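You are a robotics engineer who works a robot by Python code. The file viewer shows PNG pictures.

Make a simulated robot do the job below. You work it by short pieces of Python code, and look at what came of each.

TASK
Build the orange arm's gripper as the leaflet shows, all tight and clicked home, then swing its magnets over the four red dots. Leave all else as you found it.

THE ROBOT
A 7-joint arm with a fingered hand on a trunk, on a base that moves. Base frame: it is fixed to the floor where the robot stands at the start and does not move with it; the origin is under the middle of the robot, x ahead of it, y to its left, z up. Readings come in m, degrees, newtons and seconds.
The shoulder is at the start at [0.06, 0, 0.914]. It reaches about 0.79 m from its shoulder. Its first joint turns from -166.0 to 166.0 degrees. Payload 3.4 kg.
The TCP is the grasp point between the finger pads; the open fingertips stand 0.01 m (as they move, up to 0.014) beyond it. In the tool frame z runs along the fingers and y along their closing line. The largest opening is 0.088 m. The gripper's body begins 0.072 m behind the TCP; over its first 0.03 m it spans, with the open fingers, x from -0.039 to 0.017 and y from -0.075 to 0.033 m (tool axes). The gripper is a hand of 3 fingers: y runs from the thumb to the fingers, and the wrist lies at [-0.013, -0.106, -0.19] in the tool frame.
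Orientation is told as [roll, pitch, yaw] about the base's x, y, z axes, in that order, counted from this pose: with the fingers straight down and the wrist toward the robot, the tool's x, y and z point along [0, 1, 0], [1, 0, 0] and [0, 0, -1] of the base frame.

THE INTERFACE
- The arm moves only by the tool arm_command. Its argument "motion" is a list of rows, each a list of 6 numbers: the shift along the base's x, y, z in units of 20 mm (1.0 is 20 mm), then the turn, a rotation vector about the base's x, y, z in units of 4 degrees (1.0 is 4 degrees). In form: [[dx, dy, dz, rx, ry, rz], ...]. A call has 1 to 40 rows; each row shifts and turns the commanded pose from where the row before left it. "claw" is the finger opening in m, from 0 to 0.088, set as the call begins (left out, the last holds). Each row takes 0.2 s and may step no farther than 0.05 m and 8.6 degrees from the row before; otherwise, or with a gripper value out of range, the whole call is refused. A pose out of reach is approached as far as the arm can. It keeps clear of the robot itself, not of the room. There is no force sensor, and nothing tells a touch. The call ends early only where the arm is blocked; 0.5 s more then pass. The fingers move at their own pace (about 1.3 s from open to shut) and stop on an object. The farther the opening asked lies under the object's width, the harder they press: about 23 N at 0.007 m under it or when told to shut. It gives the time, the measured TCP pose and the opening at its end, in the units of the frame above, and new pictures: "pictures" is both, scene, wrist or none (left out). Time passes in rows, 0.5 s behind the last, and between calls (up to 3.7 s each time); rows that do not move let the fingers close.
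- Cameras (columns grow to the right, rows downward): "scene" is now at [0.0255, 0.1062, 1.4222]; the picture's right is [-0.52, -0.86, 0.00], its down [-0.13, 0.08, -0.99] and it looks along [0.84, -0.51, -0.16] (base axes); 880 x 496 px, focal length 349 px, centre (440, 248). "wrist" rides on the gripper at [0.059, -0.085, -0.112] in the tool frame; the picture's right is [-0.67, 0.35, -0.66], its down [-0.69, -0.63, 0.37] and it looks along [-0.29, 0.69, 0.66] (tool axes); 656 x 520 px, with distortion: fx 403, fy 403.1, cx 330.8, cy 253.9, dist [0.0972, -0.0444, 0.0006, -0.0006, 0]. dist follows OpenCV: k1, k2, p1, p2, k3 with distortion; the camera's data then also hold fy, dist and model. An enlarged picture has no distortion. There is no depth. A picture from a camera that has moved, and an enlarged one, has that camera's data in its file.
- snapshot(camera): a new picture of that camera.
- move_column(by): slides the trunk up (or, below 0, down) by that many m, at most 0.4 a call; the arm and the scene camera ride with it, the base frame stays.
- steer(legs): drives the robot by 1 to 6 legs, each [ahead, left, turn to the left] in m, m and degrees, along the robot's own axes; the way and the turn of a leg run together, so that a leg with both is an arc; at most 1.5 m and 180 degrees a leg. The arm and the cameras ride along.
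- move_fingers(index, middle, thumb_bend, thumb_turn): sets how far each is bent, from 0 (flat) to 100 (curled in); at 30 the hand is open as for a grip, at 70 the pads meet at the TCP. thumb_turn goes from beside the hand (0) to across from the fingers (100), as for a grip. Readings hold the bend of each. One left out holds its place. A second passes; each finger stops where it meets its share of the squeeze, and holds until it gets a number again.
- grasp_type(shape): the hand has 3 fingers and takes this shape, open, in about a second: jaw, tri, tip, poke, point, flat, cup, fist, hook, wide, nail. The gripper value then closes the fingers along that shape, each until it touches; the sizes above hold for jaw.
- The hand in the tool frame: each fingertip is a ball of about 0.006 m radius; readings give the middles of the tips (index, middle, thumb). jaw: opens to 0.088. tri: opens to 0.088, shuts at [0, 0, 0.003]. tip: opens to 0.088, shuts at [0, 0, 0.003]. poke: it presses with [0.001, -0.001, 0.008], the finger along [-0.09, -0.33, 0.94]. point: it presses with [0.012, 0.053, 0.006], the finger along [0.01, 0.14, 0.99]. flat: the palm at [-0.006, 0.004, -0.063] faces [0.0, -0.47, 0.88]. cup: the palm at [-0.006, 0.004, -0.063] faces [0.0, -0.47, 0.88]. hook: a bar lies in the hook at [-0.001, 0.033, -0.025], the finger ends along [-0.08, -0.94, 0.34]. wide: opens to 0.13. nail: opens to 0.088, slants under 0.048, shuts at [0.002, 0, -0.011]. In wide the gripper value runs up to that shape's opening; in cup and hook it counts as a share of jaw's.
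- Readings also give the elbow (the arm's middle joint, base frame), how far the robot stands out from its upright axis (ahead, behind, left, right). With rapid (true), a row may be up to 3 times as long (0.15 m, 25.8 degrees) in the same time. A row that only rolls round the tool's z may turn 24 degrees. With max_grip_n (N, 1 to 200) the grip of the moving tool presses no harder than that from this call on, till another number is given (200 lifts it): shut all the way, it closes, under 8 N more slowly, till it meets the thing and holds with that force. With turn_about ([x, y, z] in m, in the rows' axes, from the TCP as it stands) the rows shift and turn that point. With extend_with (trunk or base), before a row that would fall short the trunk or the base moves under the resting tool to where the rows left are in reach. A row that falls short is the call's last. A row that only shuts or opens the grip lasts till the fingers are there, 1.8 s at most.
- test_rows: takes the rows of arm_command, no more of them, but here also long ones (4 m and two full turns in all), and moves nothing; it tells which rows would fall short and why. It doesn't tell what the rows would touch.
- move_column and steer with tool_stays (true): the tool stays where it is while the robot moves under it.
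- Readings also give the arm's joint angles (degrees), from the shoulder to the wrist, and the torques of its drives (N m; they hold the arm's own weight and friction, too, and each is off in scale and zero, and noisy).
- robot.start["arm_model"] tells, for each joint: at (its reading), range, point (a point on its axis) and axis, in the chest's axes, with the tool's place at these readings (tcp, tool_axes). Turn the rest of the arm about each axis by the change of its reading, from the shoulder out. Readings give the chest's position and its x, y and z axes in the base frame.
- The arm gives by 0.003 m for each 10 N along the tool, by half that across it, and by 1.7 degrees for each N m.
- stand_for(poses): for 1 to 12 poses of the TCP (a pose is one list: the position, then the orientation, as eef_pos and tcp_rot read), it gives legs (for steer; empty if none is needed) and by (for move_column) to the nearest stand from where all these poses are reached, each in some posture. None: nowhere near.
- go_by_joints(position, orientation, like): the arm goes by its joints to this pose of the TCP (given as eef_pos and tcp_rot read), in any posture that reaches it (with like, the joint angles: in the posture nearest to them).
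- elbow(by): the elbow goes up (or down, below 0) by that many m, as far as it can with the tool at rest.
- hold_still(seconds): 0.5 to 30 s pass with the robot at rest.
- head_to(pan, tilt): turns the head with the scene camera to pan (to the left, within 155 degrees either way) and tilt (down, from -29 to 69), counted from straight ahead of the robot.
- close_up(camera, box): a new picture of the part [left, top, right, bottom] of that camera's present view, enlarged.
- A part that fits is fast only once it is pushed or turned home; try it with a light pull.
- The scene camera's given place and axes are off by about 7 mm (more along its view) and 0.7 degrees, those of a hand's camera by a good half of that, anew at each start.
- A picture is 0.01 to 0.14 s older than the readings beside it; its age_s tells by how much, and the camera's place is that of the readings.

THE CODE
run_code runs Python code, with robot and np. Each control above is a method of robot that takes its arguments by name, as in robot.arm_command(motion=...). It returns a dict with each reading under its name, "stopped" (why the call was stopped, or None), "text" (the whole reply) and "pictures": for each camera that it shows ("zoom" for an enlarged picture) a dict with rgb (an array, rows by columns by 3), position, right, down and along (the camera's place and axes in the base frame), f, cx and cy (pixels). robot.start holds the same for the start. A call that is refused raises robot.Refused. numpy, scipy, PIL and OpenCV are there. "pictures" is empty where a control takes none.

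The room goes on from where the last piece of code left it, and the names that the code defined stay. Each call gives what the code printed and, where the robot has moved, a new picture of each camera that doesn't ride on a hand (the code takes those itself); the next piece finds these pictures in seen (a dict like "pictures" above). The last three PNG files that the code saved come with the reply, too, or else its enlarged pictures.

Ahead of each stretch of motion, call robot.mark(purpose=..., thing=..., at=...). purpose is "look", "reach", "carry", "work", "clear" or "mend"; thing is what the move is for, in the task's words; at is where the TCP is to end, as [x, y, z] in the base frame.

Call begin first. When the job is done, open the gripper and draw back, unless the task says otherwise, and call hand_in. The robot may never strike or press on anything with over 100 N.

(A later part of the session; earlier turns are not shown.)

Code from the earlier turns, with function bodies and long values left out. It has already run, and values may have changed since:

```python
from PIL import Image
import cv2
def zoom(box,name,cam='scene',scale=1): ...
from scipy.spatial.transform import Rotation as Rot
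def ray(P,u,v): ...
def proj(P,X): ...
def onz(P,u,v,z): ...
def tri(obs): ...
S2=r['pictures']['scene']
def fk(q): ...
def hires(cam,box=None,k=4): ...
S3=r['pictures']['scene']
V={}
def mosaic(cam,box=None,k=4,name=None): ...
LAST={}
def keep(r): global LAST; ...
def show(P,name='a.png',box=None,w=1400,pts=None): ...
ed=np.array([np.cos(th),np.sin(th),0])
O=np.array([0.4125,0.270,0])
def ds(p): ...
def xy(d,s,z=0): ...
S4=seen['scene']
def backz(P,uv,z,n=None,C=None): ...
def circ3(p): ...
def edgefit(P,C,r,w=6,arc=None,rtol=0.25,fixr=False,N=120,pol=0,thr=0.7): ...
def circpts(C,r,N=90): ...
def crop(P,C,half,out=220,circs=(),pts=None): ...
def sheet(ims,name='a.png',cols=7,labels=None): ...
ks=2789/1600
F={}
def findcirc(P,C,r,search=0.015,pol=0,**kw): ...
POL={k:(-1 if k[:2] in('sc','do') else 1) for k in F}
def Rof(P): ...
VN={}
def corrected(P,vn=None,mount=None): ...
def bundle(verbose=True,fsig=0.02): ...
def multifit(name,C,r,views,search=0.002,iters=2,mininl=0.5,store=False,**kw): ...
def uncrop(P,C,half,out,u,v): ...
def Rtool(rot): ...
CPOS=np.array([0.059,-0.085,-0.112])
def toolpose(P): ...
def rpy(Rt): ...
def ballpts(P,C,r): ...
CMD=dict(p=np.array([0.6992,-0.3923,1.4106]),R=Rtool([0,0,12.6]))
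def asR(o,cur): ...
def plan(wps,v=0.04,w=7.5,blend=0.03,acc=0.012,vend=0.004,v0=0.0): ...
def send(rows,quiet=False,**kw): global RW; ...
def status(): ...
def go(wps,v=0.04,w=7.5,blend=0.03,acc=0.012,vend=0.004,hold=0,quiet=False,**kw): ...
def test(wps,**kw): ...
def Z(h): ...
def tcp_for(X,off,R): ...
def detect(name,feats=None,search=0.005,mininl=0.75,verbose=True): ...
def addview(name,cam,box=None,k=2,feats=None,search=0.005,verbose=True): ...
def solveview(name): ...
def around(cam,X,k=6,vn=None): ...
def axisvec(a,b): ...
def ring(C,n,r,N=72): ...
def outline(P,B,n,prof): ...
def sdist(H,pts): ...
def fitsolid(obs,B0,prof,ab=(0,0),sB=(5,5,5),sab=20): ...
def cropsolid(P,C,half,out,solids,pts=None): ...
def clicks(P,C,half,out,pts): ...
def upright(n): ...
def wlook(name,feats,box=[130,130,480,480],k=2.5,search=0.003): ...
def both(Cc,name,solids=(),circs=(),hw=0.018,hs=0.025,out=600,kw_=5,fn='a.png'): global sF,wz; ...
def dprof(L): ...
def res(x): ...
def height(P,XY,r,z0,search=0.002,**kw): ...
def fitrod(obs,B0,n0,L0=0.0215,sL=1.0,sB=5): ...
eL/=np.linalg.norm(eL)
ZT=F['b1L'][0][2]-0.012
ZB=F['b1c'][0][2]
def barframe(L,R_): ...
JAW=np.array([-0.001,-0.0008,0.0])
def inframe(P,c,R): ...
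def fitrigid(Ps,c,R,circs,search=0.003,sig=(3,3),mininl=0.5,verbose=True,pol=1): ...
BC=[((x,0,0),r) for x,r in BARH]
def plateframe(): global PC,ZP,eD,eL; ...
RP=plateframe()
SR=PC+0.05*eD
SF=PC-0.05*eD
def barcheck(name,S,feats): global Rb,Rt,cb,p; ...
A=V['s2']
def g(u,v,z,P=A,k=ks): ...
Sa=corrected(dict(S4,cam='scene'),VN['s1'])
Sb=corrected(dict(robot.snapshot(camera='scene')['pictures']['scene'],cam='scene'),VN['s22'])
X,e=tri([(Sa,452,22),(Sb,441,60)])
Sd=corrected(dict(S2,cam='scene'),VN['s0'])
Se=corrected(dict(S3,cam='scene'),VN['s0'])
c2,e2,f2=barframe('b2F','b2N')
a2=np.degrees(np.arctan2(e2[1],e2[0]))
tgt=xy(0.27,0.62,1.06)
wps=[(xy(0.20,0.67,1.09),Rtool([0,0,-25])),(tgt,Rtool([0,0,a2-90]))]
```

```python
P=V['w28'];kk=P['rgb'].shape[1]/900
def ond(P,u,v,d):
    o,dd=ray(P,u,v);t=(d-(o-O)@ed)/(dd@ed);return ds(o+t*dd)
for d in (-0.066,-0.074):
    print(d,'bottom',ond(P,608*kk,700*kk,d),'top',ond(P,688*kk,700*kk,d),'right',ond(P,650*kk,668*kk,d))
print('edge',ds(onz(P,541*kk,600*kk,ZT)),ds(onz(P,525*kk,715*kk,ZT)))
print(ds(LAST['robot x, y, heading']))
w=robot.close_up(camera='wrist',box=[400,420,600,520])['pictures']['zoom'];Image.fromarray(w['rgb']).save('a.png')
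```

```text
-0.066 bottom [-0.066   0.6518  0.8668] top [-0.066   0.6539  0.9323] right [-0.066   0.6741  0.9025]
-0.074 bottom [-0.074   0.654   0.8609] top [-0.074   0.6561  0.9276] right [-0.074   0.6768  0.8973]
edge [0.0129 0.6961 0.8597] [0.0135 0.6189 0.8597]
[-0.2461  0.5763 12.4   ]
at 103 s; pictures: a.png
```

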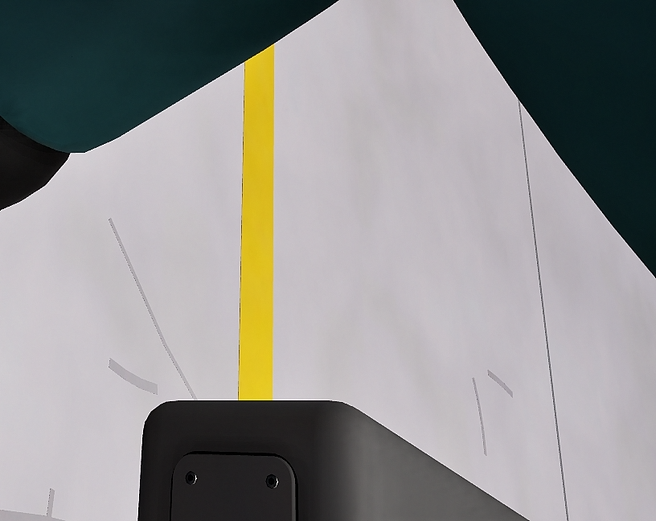

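```python
def basepose(r): 
    x=np.array(r['chest position']);ax=np.array(r['chest axes']);return x,np.degrees(np.arctan2(ax[0][1],ax[0][0]))
def steer(legs,**kw):
    b0=np.array(LAST['robot x, y, heading']);r=keep(robot.steer(legs=legs,**kw));b1=np.array(r['robot x, y, heading'])
    if r['stopped']: print('STOPPED',r['stopped'])
    if not kw.get('tool_stays'):
        Rz=Rot.from_euler('z',b1[2]-b0[2],degrees=True).as_matrix()
        CMD['p']=Rz@(CMD['p']-np.r_[b0[:2],0])+np.r_[b1[:2],0];CMD['R']=Rz@CMD['R']
    print('base',b1,ds(b1),'cmd',CMD['p'],'eef',r['eef_pos'],r['tcp_rot'],r['time_s'])
    return r
r=steer([[0.066,0.09,0.0]])
def bar2pose(o,phi,tau,hmid=0.006):
    R=Rtool([0,0,a2-90+phi])@Rot.from_euler('y',tau,degrees=True).as_matrix()
    if (R[:,2]@e2)<0: R=Rtool([0,0,a2-90+phi])@Rot.from_euler('y',-tau,degrees=True).as_matrix()
    pp=np.r_[(c2-o*e2)[:2],0]-R@np.array([-0.001,-0.0005,0.003]);pp[2]=ZT+hmid-(R@np.array([-0.009,0.022,0.0033]))[2]
    return pp,R
sh_=np.array(LAST['chest position'])+0.0605*ed
for o,phi,tau in ((0.015,12,20),(0.02,10,18),(0.02,12,15),(0.01,10,20),(0.025,12,12),(0.015,15,15)):
    pp,R=bar2pose(o,phi,tau);wv=pp+R@[-0.013,-0.106,-0.19]
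    rows=plan([(pp+Z(0.06),R),(pp,R)],v=0.05,acc=0.05,vend=0.03)
    print(o,phi,tau,round(np.linalg.norm(wv-sh_),4),ds(wv),robot.test_rows(motion=rows)['text'][:230].replace('\n',' | '))
```

```text
base [ 0.3414 -0.2474 12.5   ] [-0.1831  0.4891 12.5   ] cmd [ 0.8544 -0.1757  1.06  ] eef [0.8597, -0.1744, 1.0601] [-0.1, -0.2, -85.9] 104.3
0.015 12 20 0.5641 [0.4427 0.5116 1.046 ] every row is in reach | fingertips at the last pose, as now bent (base frame): [[1.08, -0.241, 0.87], [1.067, -0.245, 0.865], [1.057, -0.179, 0.869]]
0.02 10 18 0.5686 [0.4475 0.5078 1.0483] every row is in reach | fingertips at the last pose, as now bent (base frame): [[1.074, -0.242, 0.87], [1.061, -0.245, 0.865], [1.053, -0.179, 0.869]]
0.02 12 15 0.5743 [0.4535 0.5099 1.0514] would fall short: row 6 (row 6: the arm is stretched; short by 0.012 m and 0.0 degrees; no clear posture reaches the last pose from here; it does with the base 0.1 m ahead and 0.0 to the left; it does with the tool turned by [26.0
0.01 10 20 0.5725 [0.4512 0.5095 1.046 ] would fall short: row 6 (row 6: the arm is stretched; short by 0.007 m and 0.0 degrees; the last pose is in reach with the trunk moved by -0.05 m; with extend_with the robot looks for a place from which the rows are in reach) | fing
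0.025 12 12 0.5788 [0.4582 0.5086 1.054 ] would fall short: row 6 (row 6: the arm is stretched; short by 0.039 m and 1.0 degrees; no clear posture reaches the last pose from here; it does with the base 0.1 m ahead and 0.0 to the left; it does with the tool turned by [26.0
0.015 15 15 0.5742 [0.4532 0.5144 1.0514] would fall short: row 6 (row 6: the arm is stretched; short by 0.014 m and 1.0 degrees; no clear posture reaches the last pose from here; it does with the base 0.1 m ahead and 0.0 to the left; it does with the tool turned by [26.0
at 104 s; pictures: scene
```

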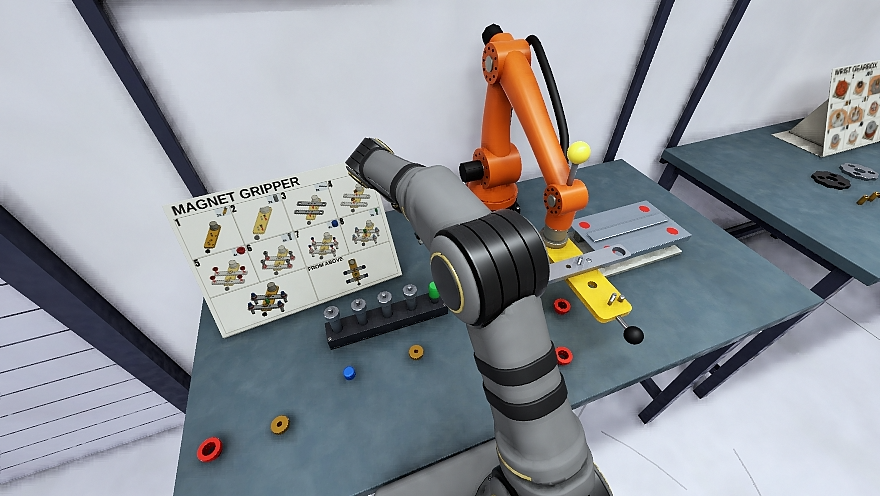

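```python
detect('w28',['sc1','sc2','red3','red4','dot1'],0.003);solveview('w28');pA,RA=toolpose(V['w28']);eA=pA-np.array([0.8122,-0.2755,1.06]);print(eA*1e3)
p,Rt=wlook('w29',['sc1','sc2','sc3','red3','red4','b2N','dot1'],box=[0,0,656,520],k=1.9,search=0.004)
dR=Rt@RA.T;CMD['p']=p-dR@eA;CMD['R']=dR@Rtool([0,0,a2-90]);print(CMD['p'],rpy(CMD['R']))
g2,Rg2=bar2pose(0.015,12,20);print('cam',ds(g2+Rg2@CPOS))
go([(g2+Z(0.10)-0.06*e2,Rg2),(g2+Z(0.022),Rg2)],v=0.03,acc=0.008,claw=0.058,vend=0.003)
print('elbow',ds(LAST['elbow']))
p,Rt=wlook('w30',['b2N','b2n','b2c','b2f','b2F','red4'],box=[0,0,656,520],k=1.9,search=0.003)
show(V['w30'],'a.png',w=900)
```

```text
w28 [('red3', [0.0, 0.6]), ('red4', [0.2, 1.0]), ('dot1', [0.5, 0.3])]
w28 noise [ 0.07 -1.07 -0.32  0.01 -0.   -0.05] res {'red3': 0.03, 'red4': 0.08, 'dot1': 0.14}
[ 0.4603 -1.0511 -0.2953]
w29 noise [ 0.49  0.24 -0.24  0.03 -0.02  0.05] res {'red4': 0.07, 'b2N': 0.03, 'dot1': 0.01}
w29 true-cmd [ 4.08  1.63 -0.28] [-0.13  0.18  0.03]
[ 0.858 -0.173  1.06 ] [  0.0608   0.0611 -86.0648]
cam [0.538  0.5273 0.9973]
t 107.2 cmd [ 1.0601 -0.2125  0.8939] [ 20.    0.  -74.1] | eef-cmd [ 0.3 -2.2  0.1] cam-cmd [-0.6 -2.1  1.1] [-0.5   0.43  0.11] gap 0.0554 bend [44.0, 44.0, 46.0, 100.0]
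   q [2.3, 73.3, -0.2, 35.4, -43.5, 56.6, 110.8] tq [0.88, -14.61, -0.49, -5.48, -0.51, -0.25, 0.2] trunk 0.023 tips [[5.0, 34.1, 3.2], [-8.7, 33.9, 3.3], [-0.5, -36.2, 1.8]]
elbow [0.1385 0.5012 1.1382]
w30 noise [ 0.73  0.07 -0.67  0.01  0.01  0.04] res {'b2n': 0.02, 'b2c': 0.01, 'b2f': 0.01, 'b2F': 0.04}
w30 true-cmd [ 0.2  -1.99  0.38] [-0.49  0.44  0.15]
at 107 s; pictures: scene, a.png
```

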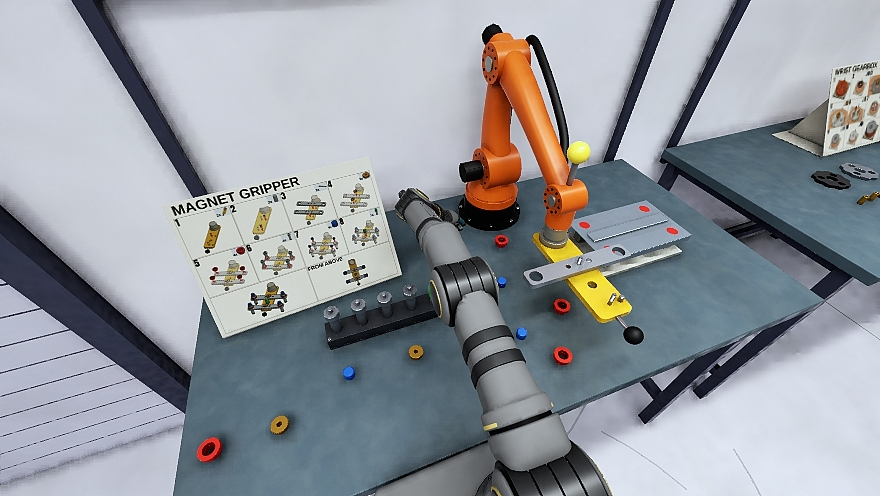

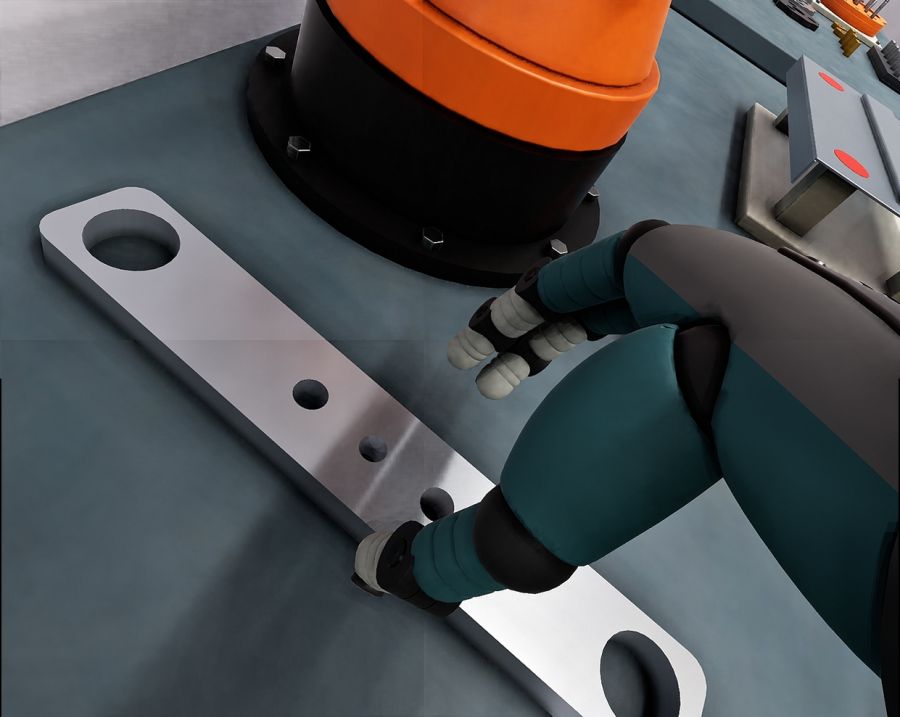

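```python
err=p-CMD['p']
g2,Rg2=bar2pose(0.014,12,20,0.0055)
go([np.r_[(g2-err)[:2],g2[2]+0.014],g2-err],v=0.008,acc=0.004,vend=0.002,blend=0.003)
send([[0.]*6],claw=0.0)
p,Rt=wlook('w31',['red4','dot1','dot2'],box=[0,0,656,520],k=1.9,search=0.003)
Rb=np.c_[e2,np.cross([0,0,1.],e2),[0,0,1.]]
cb,Rb=fitrigid([V['w31']],c2,Rb,BC,search=0.012,sig=(8,8))
print((cb-c2)*1e3,np.degrees(Rot.from_matrix(Rb).as_rotvec()))
show(V['w31'],'a.png',w=900)
```

```text
t 108.3 cmd [ 1.0609 -0.2105  0.871 ] [ 20.    0.  -74.1] | eef-cmd [ 1.9 -1.1  1.5] cam-cmd [ 1.4 -1.5  1.5] [-0.58  0.22  0.18] gap 0.055 bend [44.0, 44.0, 46.0, 100.0]
   q [1.9, 77.5, -0.6, 31.7, -43.5, 56.2, 111.5] tq [0.42, -12.5, -0.36, -4.38, -0.1, -0.18, 0.23] trunk 0.023 tips [[5.0, 34.1, 3.2], [-8.7, 33.9, 3.3], [-0.5, -36.2, 1.8]]
t 109.7 cmd [ 1.0609 -0.2105  0.871 ] [ 20.    0.  -74.1] | eef-cmd [ 2.4 -3.1  1.6] cam-cmd [ 1.6 -2.2  3.3] [-0.48 -0.06  0.19] gap 0.0392 bend [52.0, 53.0, 53.0, 100.0]
   q [1.9, 77.3, -0.8, 32.2, -43.6, 55.7, 111.9] tq [-0.46, -11.67, 0.59, -3.65, 0.42, -0.2, 0.16] trunk 0.023 tips [[5.6, 26.4, 3.2], [-10.1, 24.8, 2.7], [-0.4, -27.1, 3.2]]
w31 noise [-0.09  0.14 -0.82  0.07 -0.01 -0.01] res {'dot1': 0.04}
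w31 true-cmd [ 1.42 -2.03  2.55] [-0.42 -0.06  0.18]
used [(0, 0), (0, 1), (0, 2), (0, 3), (0, 4)] shift [ 0.07  0.35  0.73  0.06 -0.02  0.02] sd [0.02 0.02 0.02 0.13 0.02 0.02] rms 0.35
[0.0659 0.3484 0.7313] [ 0.0605 -0.0192  3.9192]
at 110 s; pictures: scene, a.png
```

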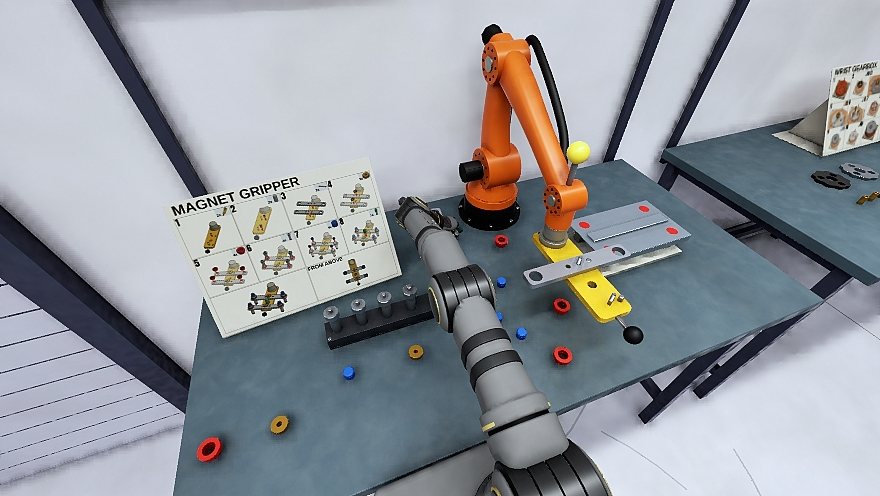

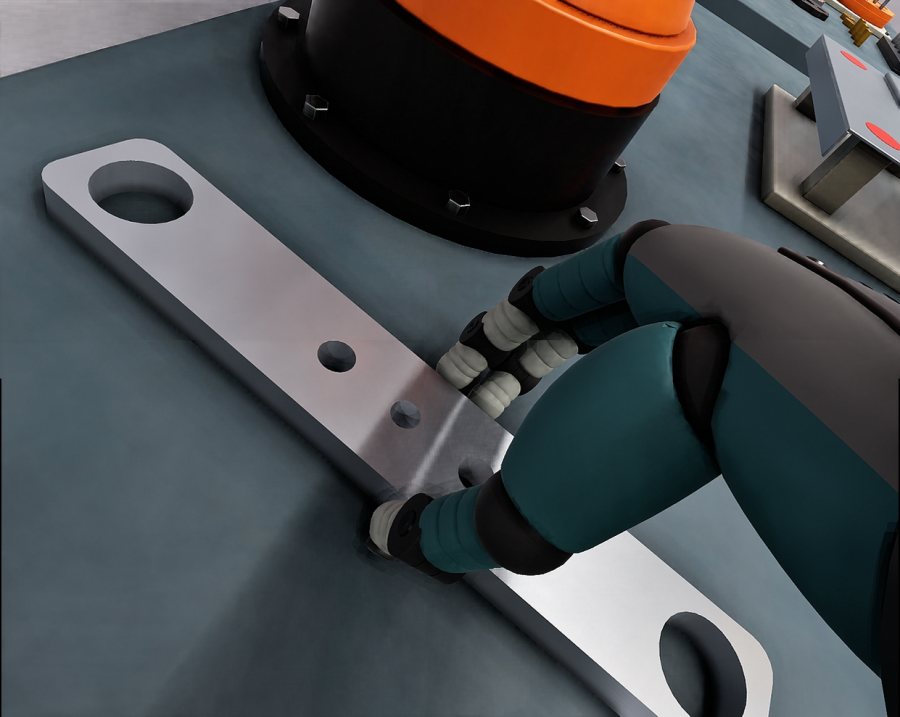

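```python
go([CMD['p']+Z(0.002)],v=0.002,vend=0.002,hold=3)
def fitbar(name,feats,c,R,search=0.006):
    p,Rt=wlook(name,feats,box=[0,0,656,520],k=1.9,search=0.003)
    cb,Rb=fitrigid([V[name]],c,R,BC,search=search,sig=(8,8));show(V[name],'a.png',w=800)
    print('bar',cb,np.degrees(Rot.from_matrix(Rb).as_rotvec()).round(2),'in tool',(Rt.T@(cb-p)*1e3).round(1),np.degrees(Rot.from_matrix(Rt.T@Rb@np.diag([1,-1,-1])).as_rotvec()).round(2))
    return p,Rt,cb,Rb
p,Rt,cb,Rb=fitbar('w32',['dot1','dot2'],cb,Rb)
```

```text
t 111.2 cmd [ 1.0609 -0.2105  0.873 ] [ 20.    0.  -74.1] | eef-cmd [ 2.4 -1.4 -0.6] cam-cmd [ 2.  -1.4  0.2] [-0.38  0.22  0.14] gap 0.0315 bend [55.0, 56.0, 55.0, 100.0]
   q [2.0, 77.4, -0.6, 31.8, -43.4, 56.0, 111.5] tq [-0.14, -13.33, 0.03, -4.99, -0.04, -0.25, 0.18] trunk 0.023 tips [[5.5, 23.0, 4.1], [-8.8, 20.9, 2.8], [0.2, -23.0, 1.8]]
w32 noise [-0.08  0.04 -0.17  0.01 -0.   -0.01] res {'dot1': 0.01}
w32 true-cmd [ 1.96 -1.33 -0.01] [-0.37  0.22  0.13]
used [(0, 0), (0, 1), (0, 2), (0, 4)] shift [ 0.02  1.   -0.91 -0.03  0.09  2.05] sd [0.02 0.02 0.02 0.13 0.02 0.02] rms 0.2
bar [ 1.0751 -0.2096  0.8715] [0.04 0.07 5.97] in tool [11.1  1.3  5.6] [ -1.39 -19.73  10.03]
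at 111 s; pictures: scene, a.png
```

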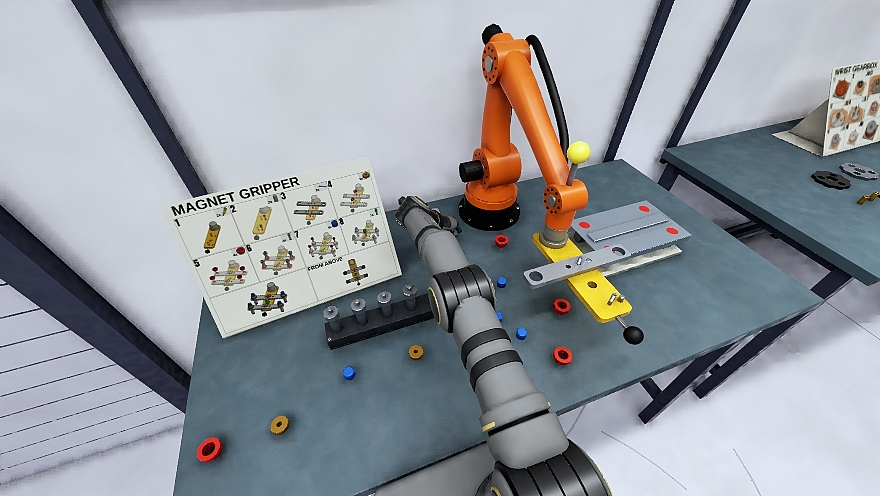

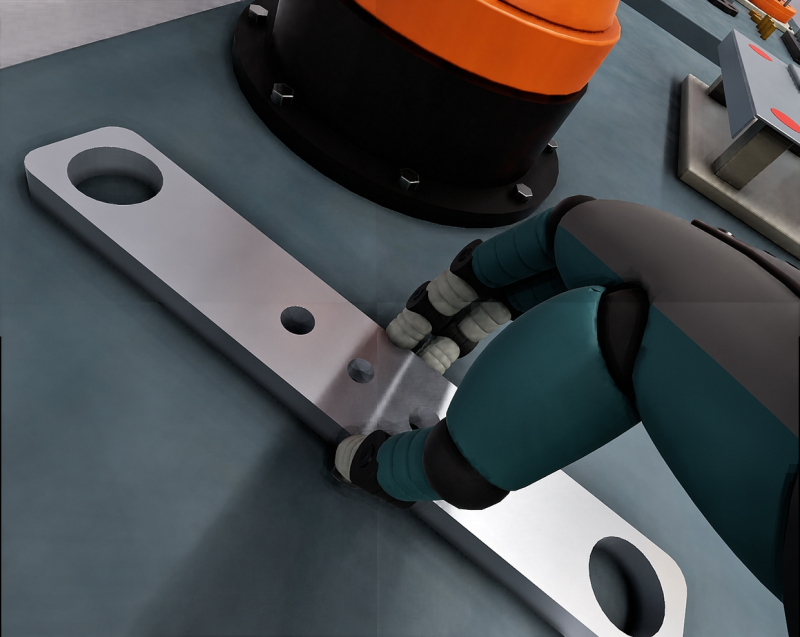

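```python
robot.mark(purpose='carry',thing='bar',at=list(SF+Z(0.012)))
cbt=Rt.T@(cb-p);Rbt=Rt.T@Rb
go([CMD['p']+Z(0.012)],v=0.004,acc=0.002,vend=0.003,hold=1)
p,Rt,cb,Rb=fitbar('w33',['dot1','dot2'],cb+Z(0.011),Rb,search=0.012)
```

```text
t 112.8 cmd [ 1.0609 -0.2105  0.885 ] [ 20.    0.  -74.1] | eef-cmd [ 2.2 -1.9 -0. ] cam-cmd [ 2.3 -0.2  0.1] [-0.3   0.07  0.12] gap 0.0142 bend [71.0, 71.0, 66.0, 100.0]
   q [2.0, 75.2, -0.5, 33.7, -43.1, 56.2, 111.2] tq [0.98, -14.66, -0.57, -5.64, -0.39, -0.21, 0.19] trunk 0.023 tips [[4.9, 7.6, 1.0], [-8.8, 7.0, -0.6], [0.8, 1.2, -2.7]]
w33 noise [-0.55 -0.1   0.26  0.05  0.03 -0.04] res {'dot1': 0.12, 'dot2': 0.2}
w33 true-cmd [ 1.65 -0.16  0.22] [-0.23  0.1   0.08]
used [(0, 0), (0, 1), (0, 2), (0, 4)] shift [  6.27 -16.26 -10.58  -0.08  -0.2    0.15] sd [0.02 0.03 0.03 0.15 0.03 0.02] rms 0.29
bar [ 1.0814 -0.2259  0.872 ] [-0.05 -0.12  6.12] in tool [ 8.5 19.8 17.3] [ -1.59 -19.69   9.78]
at 113 s; pictures: scene, a.png
```

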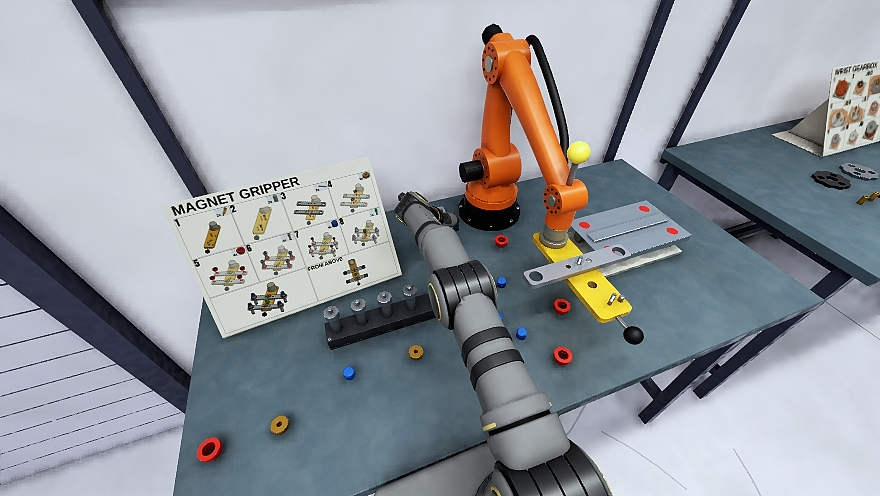

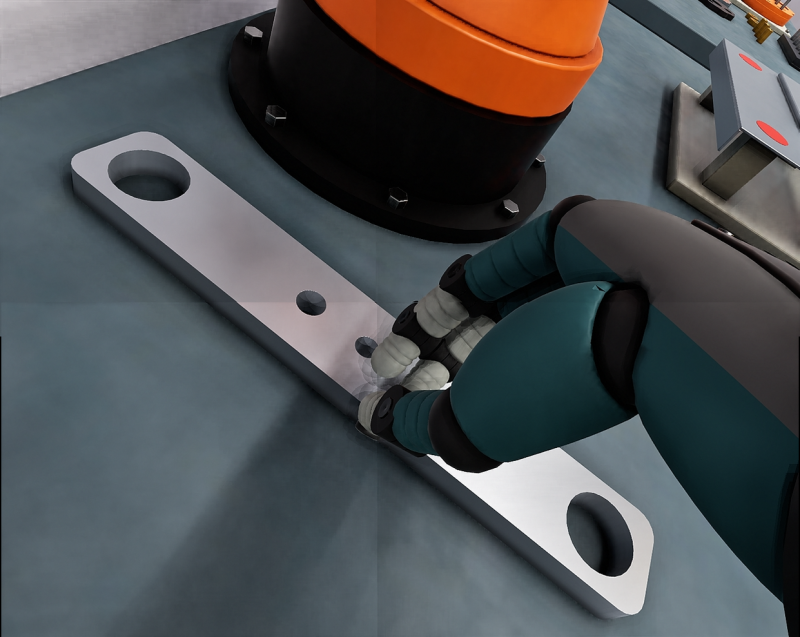

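```python
cB=np.r_[cb[:2],ZB];hB=np.degrees(np.arctan2(Rb[1,0],Rb[0,0]));eB=np.array([np.cos(np.radians(hB)),np.sin(np.radians(hB)),0])
Re=Rtool([0,0,hB-90+4]);ge=tcp_for(np.r_[(cB-0.097*eB)[:2],ZT+0.0108],JAW,Re)
sh_=np.array(LAST['chest position'])+0.0605*ed
print(ds(ge),np.linalg.norm(ge+Re@[-0.013,-0.106,-0.19]-sh_))
err=np.array([0.0012,-0.0012,0.0002])
robot.mark(purpose='mend',thing='bar',at=list(ge))
wps=[CMD['p']+Z(0.018)-0.01*eB,(ge+Z(0.035)-err,Re),(ge+Z(0.018)-err,Re)]
test(wps)
go(wps,v=0.025,acc=0.008,w=5,blend=0.015,claw=0.056,vend=0.003)
p,Rt=wlook('w34',['red4','dot1','dot2'],box=[0,0,656,520],k=1.9,search=0.003)
cb,Rb=fitrigid([V['w34']],cB,Rb,BC);print(cb-cB);show(V['w34'],'a.png',w=800)
```

```text
[0.4481 0.6206 0.8705] 0.5601364168148246
7 every row is in reach
fingertips at the last pose, as now bent (base frame): [[0.993, -0.246, 0.885], [0.979, -0.248, 0.885], [0.985, -0.23, 0.886]]
t 115.2 cmd [ 0.9849 -0.2357  0.8883] [  0.    0.  -79.9] | eef-cmd [ 2.2 -2.3 -0.4] cam-cmd [ 0.8 -0.6 -1.3] [-0.41  0.05  0.11] gap 0.056 bend [44.0, 45.0, 45.0, 99.0]
   q [2.4, 70.1, 0.0, 39.7, -39.1, 74.3, 102.3] tq [0.49, -13.99, -0.41, -5.51, -0.45, 0.06, 0.17] trunk 0.023 tips [[4.3, 34.2, 2.6], [-8.2, 33.7, 3.5], [0.4, -34.9, 3.3]]
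w34 noise [-0.16 -1.09  0.71  0.02 -0.    0.01] res {'red4': 0.09, 'dot1': 0.12}
w34 true-cmd [ 0.65 -1.61 -0.65] [-0.39  0.05  0.12]
used [(0, 1), (0, 2), (0, 3), (0, 4)] shift [-0.9  -1.47 -0.2   0.02  0.14  0.08] sd [0.03 0.04 0.05 0.21 0.06 0.05] rms 0.18
[-0.0009 -0.0015 -0.0002]
at 115 s; pictures: scene, a.png
```

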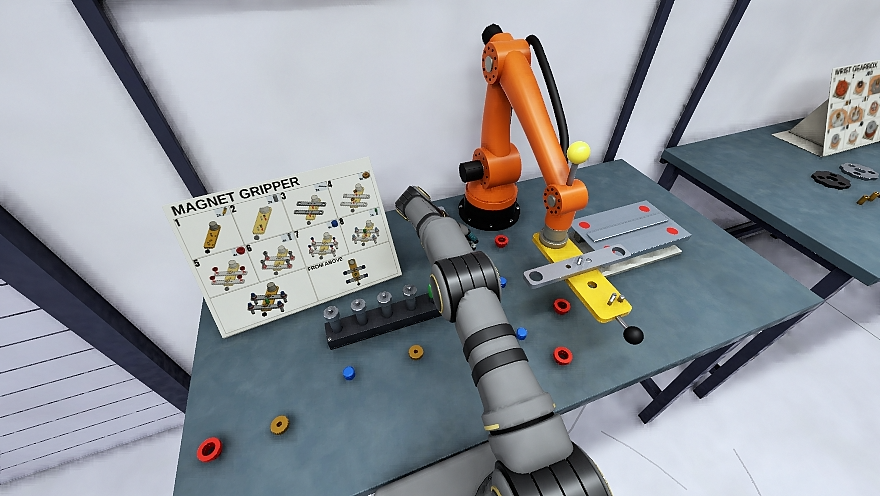

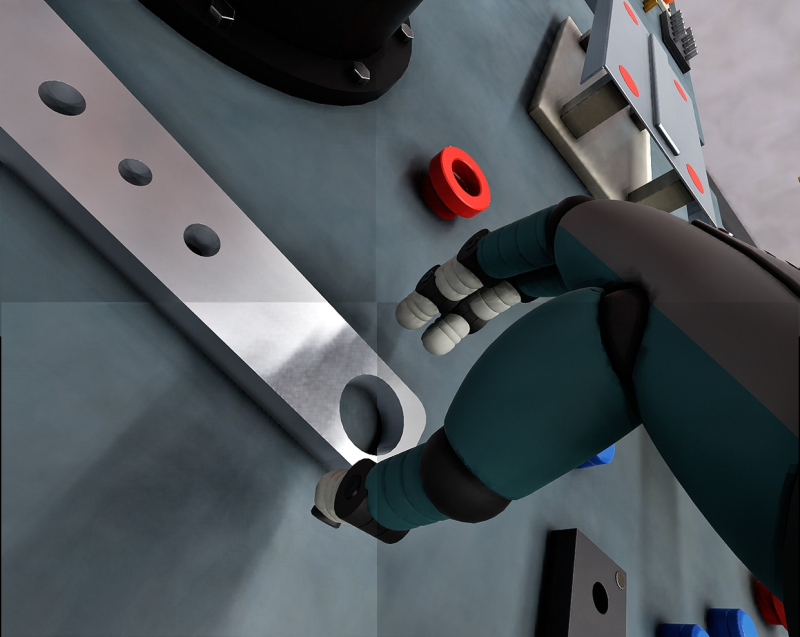

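```python
cB=np.r_[cb[:2],ZB];err=p-CMD['p']
ge=tcp_for(np.r_[(cB-0.097*eB)[:2],ZT+0.0110],JAW,Re)
go([ge-err],v=0.008,acc=0.004,vend=0.003)
send([[0.]*6],claw=0.0,max_grip_n=15)
Rf=Rtool([0,0,12.7+13-90+4])
gf=xy(0.371,0.670,ge[2]+0.0008)
go([(gf-err,Rf)],v=0.012,acc=0.004,w=3,vend=0.003)
hf=np.radians(12.7+13);ef=np.array([np.cos(hf),np.sin(hf),0])
p,Rt,cb,Rb=fitbar('w35',['red4','dot1','dot2'],np.r_[gf[:2],ZB]+0.097*ef,np.c_[ef,np.cross([0,0,1.],ef),[0,0,1.]],search=0.012)
print(ds(cb))
```

```text
t 116.6 cmd [ 0.9845 -0.2367  0.8714] [  0.    0.  -79.9] | eef-cmd [ 2.4 -0.7 -0.1] cam-cmd [ 0.9 -2.2  0.6] [-0.39 -0.    0.19] gap 0.056 bend [44.0, 45.0, 45.0, 99.0]
   q [2.4, 71.9, -0.3, 39.7, -39.1, 72.9, 103.3] tq [0.47, -13.97, -0.51, -5.49, -0.44, 0.03, 0.17] trunk 0.023 tips [[4.3, 34.2, 2.6], [-8.2, 33.7, 3.5], [0.4, -34.9, 3.3]]
t 118.5 cmd [ 0.9845 -0.2367  0.8714] [  0.    0.  -79.9] | eef-cmd [ 2.6 -0.7  0.1] cam-cmd [ 1.1 -2.3  0.9] [-0.42 -0.04  0.18] gap 0.0296 bend [56.0, 56.0, 55.0, 100.0]
   q [2.4, 71.9, -0.3, 39.6, -39.1, 72.9, 103.3] tq [0.56, -14.14, -0.37, -4.8, -0.36, 0.02, 0.19] trunk 0.023 tips [[5.8, 20.8, 3.6], [-9.1, 21.5, 3.3], [0.5, -24.2, 2.5]]
t 121.0 cmd [ 0.9211 -0.3004  0.8722] [  0.    0.  -60.3] | eef-cmd [ 1.8 -1.9  0. ] cam-cmd [ 1.5 -2.4 -0.8] [-0.54  0.04  0.05] gap 0.0305 bend [56.0, 56.0, 55.0, 100.0]
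   q [9.1, 45.3, -1.6, 88.8, -53.6, 40.6, 103.1] tq [1.18, -12.76, -0.93, -4.77, -0.49, 0.02, 0.12] trunk 0.023 tips [[4.0, 20.7, 2.7], [-9.1, 21.5, 3.3], [0.5, -24.2, 2.5]]
w35 noise [-0.19 -0.   -0.22  0.02  0.   -0.01] res {'red4': 0.0, 'dot1': 0.01}
w35 true-cmd [ 1.26 -2.36 -1.06] [-0.53  0.05  0.03]
used [(0, 1), (0, 2), (0, 3), (0, 4)] shift [-0.78  0.05 -0.01 -0.16  0.08 -0.21] sd [0.04 0.03 0.05 0.18 0.1  0.04] rms 0.18
bar [ 1.0083 -0.2599  0.8717] [-0.14  0.11 25.49] in tool [95.9  5.4 -1.1] [0.34 0.14 4.25]
[0.4648 0.648  0.8717]
at 121 s; pictures: scene, a.png
```

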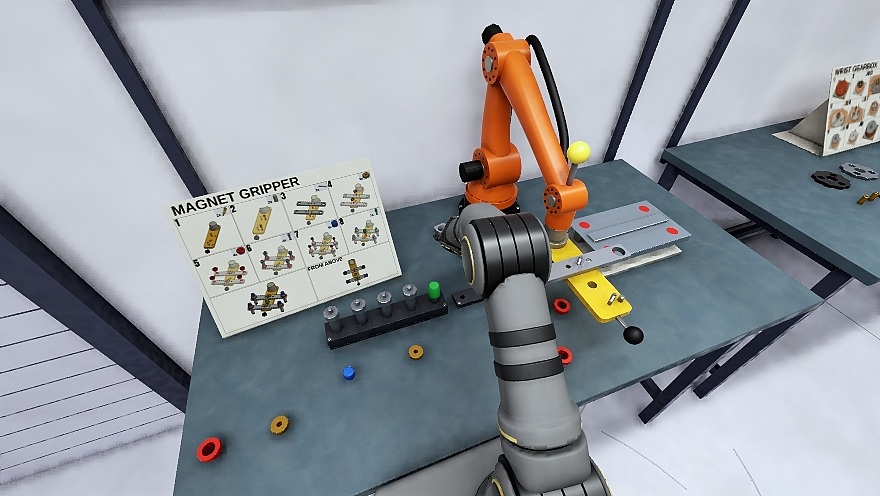

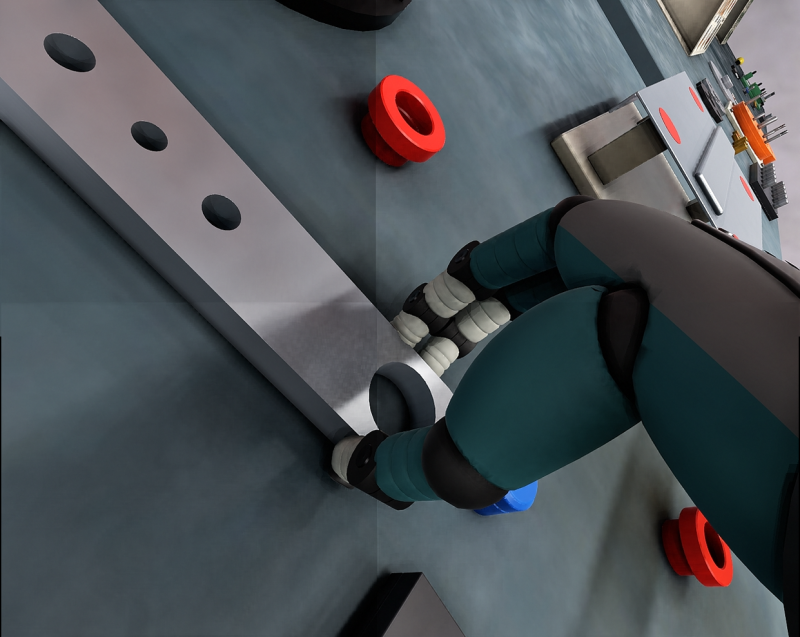

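```python
cB=np.r_[cb[:2],ZB];hB=np.degrees(np.arctan2(Rb[1,0],Rb[0,0]));eB=np.array([np.cos(np.radians(hB)),np.sin(np.radians(hB)),0])
Rc=Rtool([0,0,hB-90]);gc=tcp_for(np.r_[cB[:2],ZT+0.0107],JAW,Rc);print(np.linalg.norm(gc+Rc@[-0.013,-0.106,-0.19]-sh_))
err=np.array([0.0012,-0.002,0.0])
robot.mark(purpose='reach',thing='bar',at=list(gc))
send([[0.]*6],claw=0.054,quiet=True)
go([(CMD['p']+Z(0.006)+0.02*eB,Rc),(gc-err+Z(0.006)-0.012*eB,Rc),(gc-err,Rc)],v=0.025,acc=0.008,blend=0.008,vend=0.003)
p,Rt,cb,Rb=fitbar('w36',['red4','dot1','dot2'],cB,Rb)
```

```text
0.5526814412637393
t 124.2 cmd [ 1.0084 -0.2582  0.8704] [  0.    0.  -64.5] | eef-cmd [ 1.7 -1.7  0.8] cam-cmd [ 1.3 -1.   0.9] [-0.59  0.11  0.4 ] gap 0.0573 bend [45.0, 45.0, 44.0, 99.0]
   q [7.1, 68.9, 2.8, 45.3, -44.6, 60.4, 91.4] tq [0.34, -14.08, -0.41, -4.78, -0.38, -0.17, 0.23] trunk 0.023 tips [[5.9, 32.6, 3.8], [-8.8, 33.2, 3.5], [0.6, -33.6, 2.8]]
w36 noise [-0.67  0.15 -0.81  0.06  0.   -0.05] res {'dot1': 0.05}
w36 true-cmd [ 0.57 -0.67  0.02] [-0.52  0.11  0.35]
used [(0, 0), (0, 1), (0, 2), (0, 4)] shift [-0.52  1.44  0.19  0.29 -0.1   0.09] sd [0.02 0.03 0.03 0.1  0.05 0.02] rms 0.19
bar [ 1.0078 -0.2585  0.8719] [ 0.12 -0.05 25.58] in tool [-0.9 -0.8 -1.5] [0.53 0.4  0.26]
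at 124 s; pictures: scene, a.png
```

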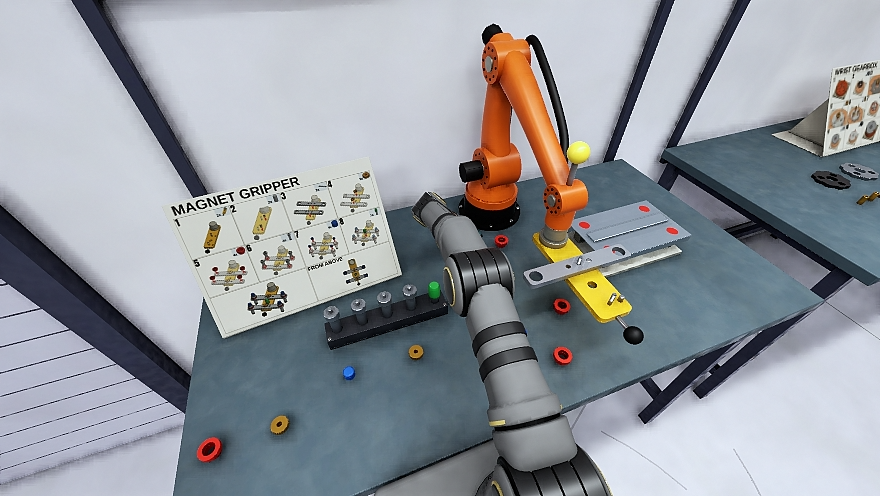

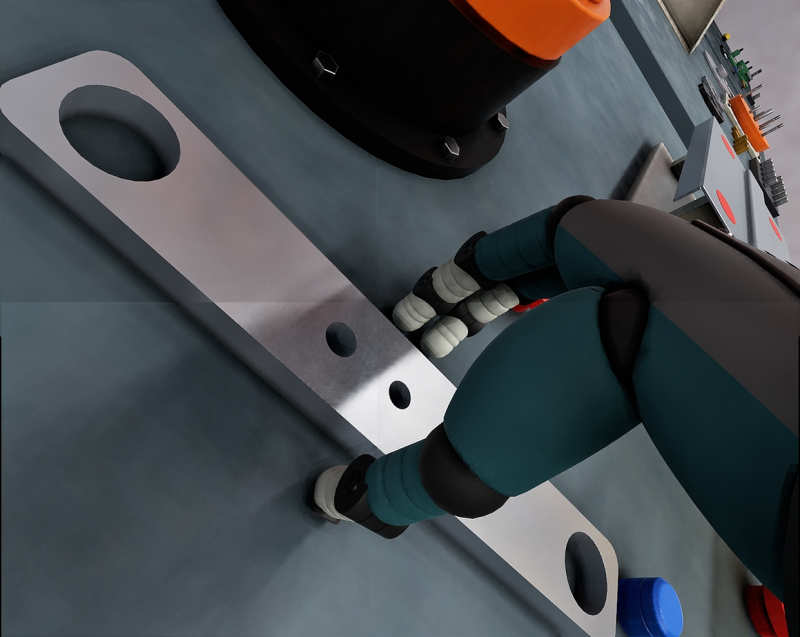

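```python
send([[0.]*6],claw=0.0,max_grip_n=200)
robot.mark(purpose='carry',thing='bar',at=list(SF+Z(0.012)))
go([CMD['p']+Z(0.035)],v=0.012,acc=0.004,vend=0.010)
p,Rt,cb,Rb=fitbar('w37',['red4','dot1','dot2'],cb+Z(0.034),Rb)
cbt=Rt.T@(cb-p);Rbt=Rt.T@Rb
if abs(cbt[2]+0.0013)<0.0015 and LAST['finger_gap']>0.027:
    R2=RP@Rbt.T;hov=tcp_for(SF+Z(0.031+0.012+0.005),cbt,R2)-np.array([0.0015,-0.001,0])
    wps=[(xy(0.40,0.62,1.02),CMD['R']),(xy(0.27,0.59,1.075),Rtool([0,0,-25])),(xy(0.15,0.66,1.085),R2),(hov+Z(0.035),R2),(hov,R2)]
    test(wps,v=0.035,acc=0.008,w=6)
    go(wps,v=0.035,acc=0.008,w=6,vend=0.003)
    for k,sg in (('rL',1),('rR',-1)): F[k]=[SR+Z(0.012)+sg*0.1*eL-0.0003*eD,0.0133];POL[k]=1
    barcheck('w38',SF,['pS','red4','red3','red2','studR','sc1','sc2','dot1','dot4','dot2','dot3'])
```

```text
t 125.0 cmd [ 1.0084 -0.2582  0.8704] [  0.    0.  -64.5] | eef-cmd [ 1.6 -1.7  0.9] cam-cmd [ 1.3 -0.9  1.1] [-0.54  0.1   0.41] gap 0.0464 bend [48.0, 53.0, 47.0, 99.0]
   q [7.1, 68.9, 2.8, 45.4, -44.6, 60.4, 91.4] tq [1.0, -13.66, -0.22, -5.03, -0.33, -0.06, 0.17] trunk 0.023 tips [[5.9, 28.8, 4.3], [-8.6, 24.6, 4.2], [-0.3, -29.6, 2.9]]
t 126.6 cmd [ 1.0084 -0.2582  0.9054] [  0.    0.  -64.5] | eef-cmd [ 2.5 -0.4 -0.5] cam-cmd [ 0.2 -2.6 -0.5] [-0.45  0.2   0.3 ] gap 0.0107 bend [66.0, 66.0, 65.0, 100.0]
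   q [7.2, 65.0, 3.1, 46.0, -43.6, 62.8, 89.0] tq [1.05, -14.45, -0.46, -5.49, -0.39, -0.1, 0.18] trunk 0.023 tips [[5.5, 10.3, 3.4], [-9.2, 10.7, 3.7], [-0.1, -11.8, 3.0]]
w37 noise [ 0.48  0.03 -0.09  0.01 -0.01  0.05] res {'dot2': 0.05}
w37 true-cmd [ 0.77 -2.82 -0.4 ] [-0.43  0.18  0.34]
used [] shift [0. 0. 0. 0. 0. 0.] sd [8. 8. 8. 8. 8. 8.] rms 0.0
bar [ 1.0078 -0.2585  0.9059] [ 0.12 -0.05 25.58] in tool [-0.1 -2.9 -0.9] [0.42 0.42 0.25]
at 127 s; pictures: scene, a.png
```

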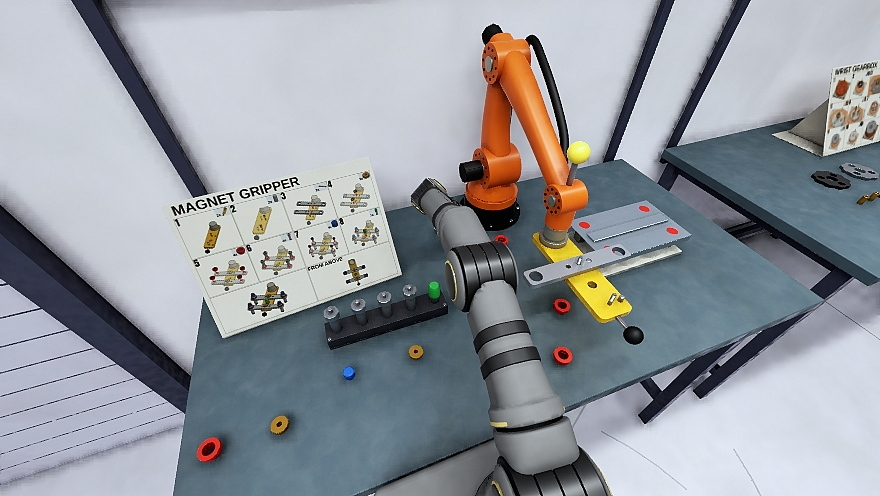

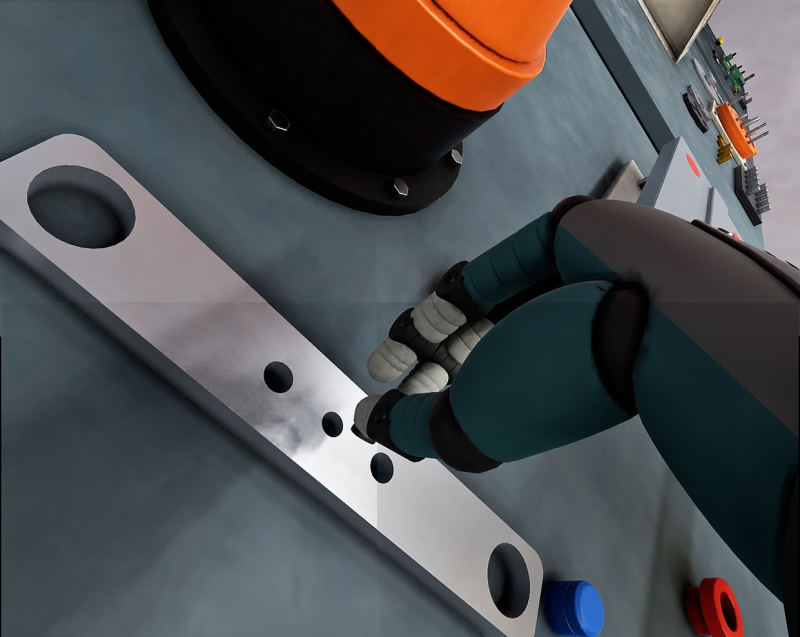

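```python
def shut(force=200,expect=None,tries=4):
    send([[0.]*6],claw=0.0,max_grip_n=force,quiet=True);g0=None
    for i in range(tries):
        g1_=LAST['finger_gap']
        if expect is not None and g1_<=expect: break
        if g0 is not None and abs(g1_-g0)<0.0006: break
        g0=g1_;send([[0.]*6]*2,quiet=True)
    status()
cb,Rb=fitrigid([V['w37']],np.r_[cb[:2],ZB],Rb,BC,search=0.01,sig=(8,8));print(cb,np.degrees(Rot.from_matrix(Rb).as_rotvec()))
cB=np.r_[cb[:2],ZB];hB=np.degrees(np.arctan2(Rb[1,0],Rb[0,0]))
Rc=Rtool([0,0,hB-90]);gc=tcp_for(np.r_[cB[:2],ZT+0.0110],JAW,Rc);err=np.array([0.0008,-0.002,0.0])
robot.mark(purpose='mend',thing='bar',at=list(gc))
send([[0.]*6],claw=0.05,quiet=True)
go([(gc-err,Rc)],v=0.012,acc=0.005,vend=0.003)
shut(200,0.0325)
robot.mark(purpose='carry',thing='bar',at=list(SF+Z(0.012)))
if 0.027<LAST['finger_gap']<0.034:
    go([CMD['p']+Z(0.035)],v=0.012,acc=0.004,vend=0.010)
    p,Rt,cb,Rb=fitbar('w37',['red4','dot1','dot2'],cB+Z(0.034),Rb)
```

```text
used [(0, 0), (0, 1), (0, 2), (0, 3), (0, 4)] shift [-0.55 -0.77  0.48  0.04  0.05 -0.21] sd [0.02 0.03 0.04 0.14 0.07 0.02] rms 0.19
[ 1.0073 -0.2593  0.8722] [ 0.1702 -0.0019 25.368 ]
t 129.2 cmd [ 1.0077 -0.2576  0.8707] [  0.    0.  -64.6] | eef-cmd [ 3.2 -0.7 -0.5] cam-cmd [ 2.1 -1.2 -0.3] [-0.09  0.21  0.01] gap 0.0497 bend [47.0, 47.0, 48.0, 100.0]
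   q [6.8, 69.4, 2.3, 44.3, -43.5, 60.8, 91.1] tq [0.45, -13.62, -0.43, -5.29, -0.38, -0.2, 0.24] trunk 0.023 tips [[4.8, 31.2, 2.8], [-9.4, 30.9, 2.8], [0.3, -32.2, 2.6]]
t 130.9 cmd [ 1.0077 -0.2576  0.8707] [  0.    0.  -64.6] | eef-cmd [ 3.1 -0.7 -0.5] cam-cmd [ 2.  -1.3 -0.4] [-0.07  0.2  -0.01] gap 0.0289 bend [57.0, 56.0, 55.0, 100.0]
   q [6.8, 69.4, 2.3, 44.4, -43.5, 60.8, 91.2] tq [0.56, -14.22, -0.45, -5.47, -0.38, -0.1, 0.24] trunk 0.023 tips [[5.5, 21.9, 3.7], [-8.5, 21.7, 3.5], [0.4, -23.4, 3.4]]
t 132.6 cmd [ 1.0077 -0.2576  0.9057] [  0.    0.  -64.6] | eef-cmd [ 1.4 -1.4 -1.9] cam-cmd [ 1.3 -0.7 -0.8] [-0.1   0.18 -0.02] gap 0.0286 bend [56.0, 56.0, 55.0, 100.0]
   q [7.0, 64.9, 2.5, 46.0, -42.5, 63.0, 89.1] tq [0.49, -15.12, -0.55, -6.53, -0.62, -0.06, 0.19] trunk 0.023 tips [[5.5, 21.9, 3.7], [-9.0, 21.9, 2.8], [0.4, -23.4, 3.4]]
w37 noise [-0.39  0.05 -0.4   0.04  0.01 -0.04] res {'dot2': 0.06}
w37 true-cmd [ 0.82 -0.57 -1.29] [-0.06  0.19 -0.06]
used [(0, 0), (0, 1), (0, 2), (0, 4)] shift [-0.85  1.55  0.16  0.4  -0.36  0.83] sd [0.01 0.03 0.03 0.1  0.05 0.02] rms 0.19
bar [ 1.0064 -0.2577  0.9059] [ 0.48 -0.45 26.2 ] in tool [-1.7 -1.3 -1.4] [ 0.33  0.73 -0.89]
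at 133 s; pictures: scene, a.png
```

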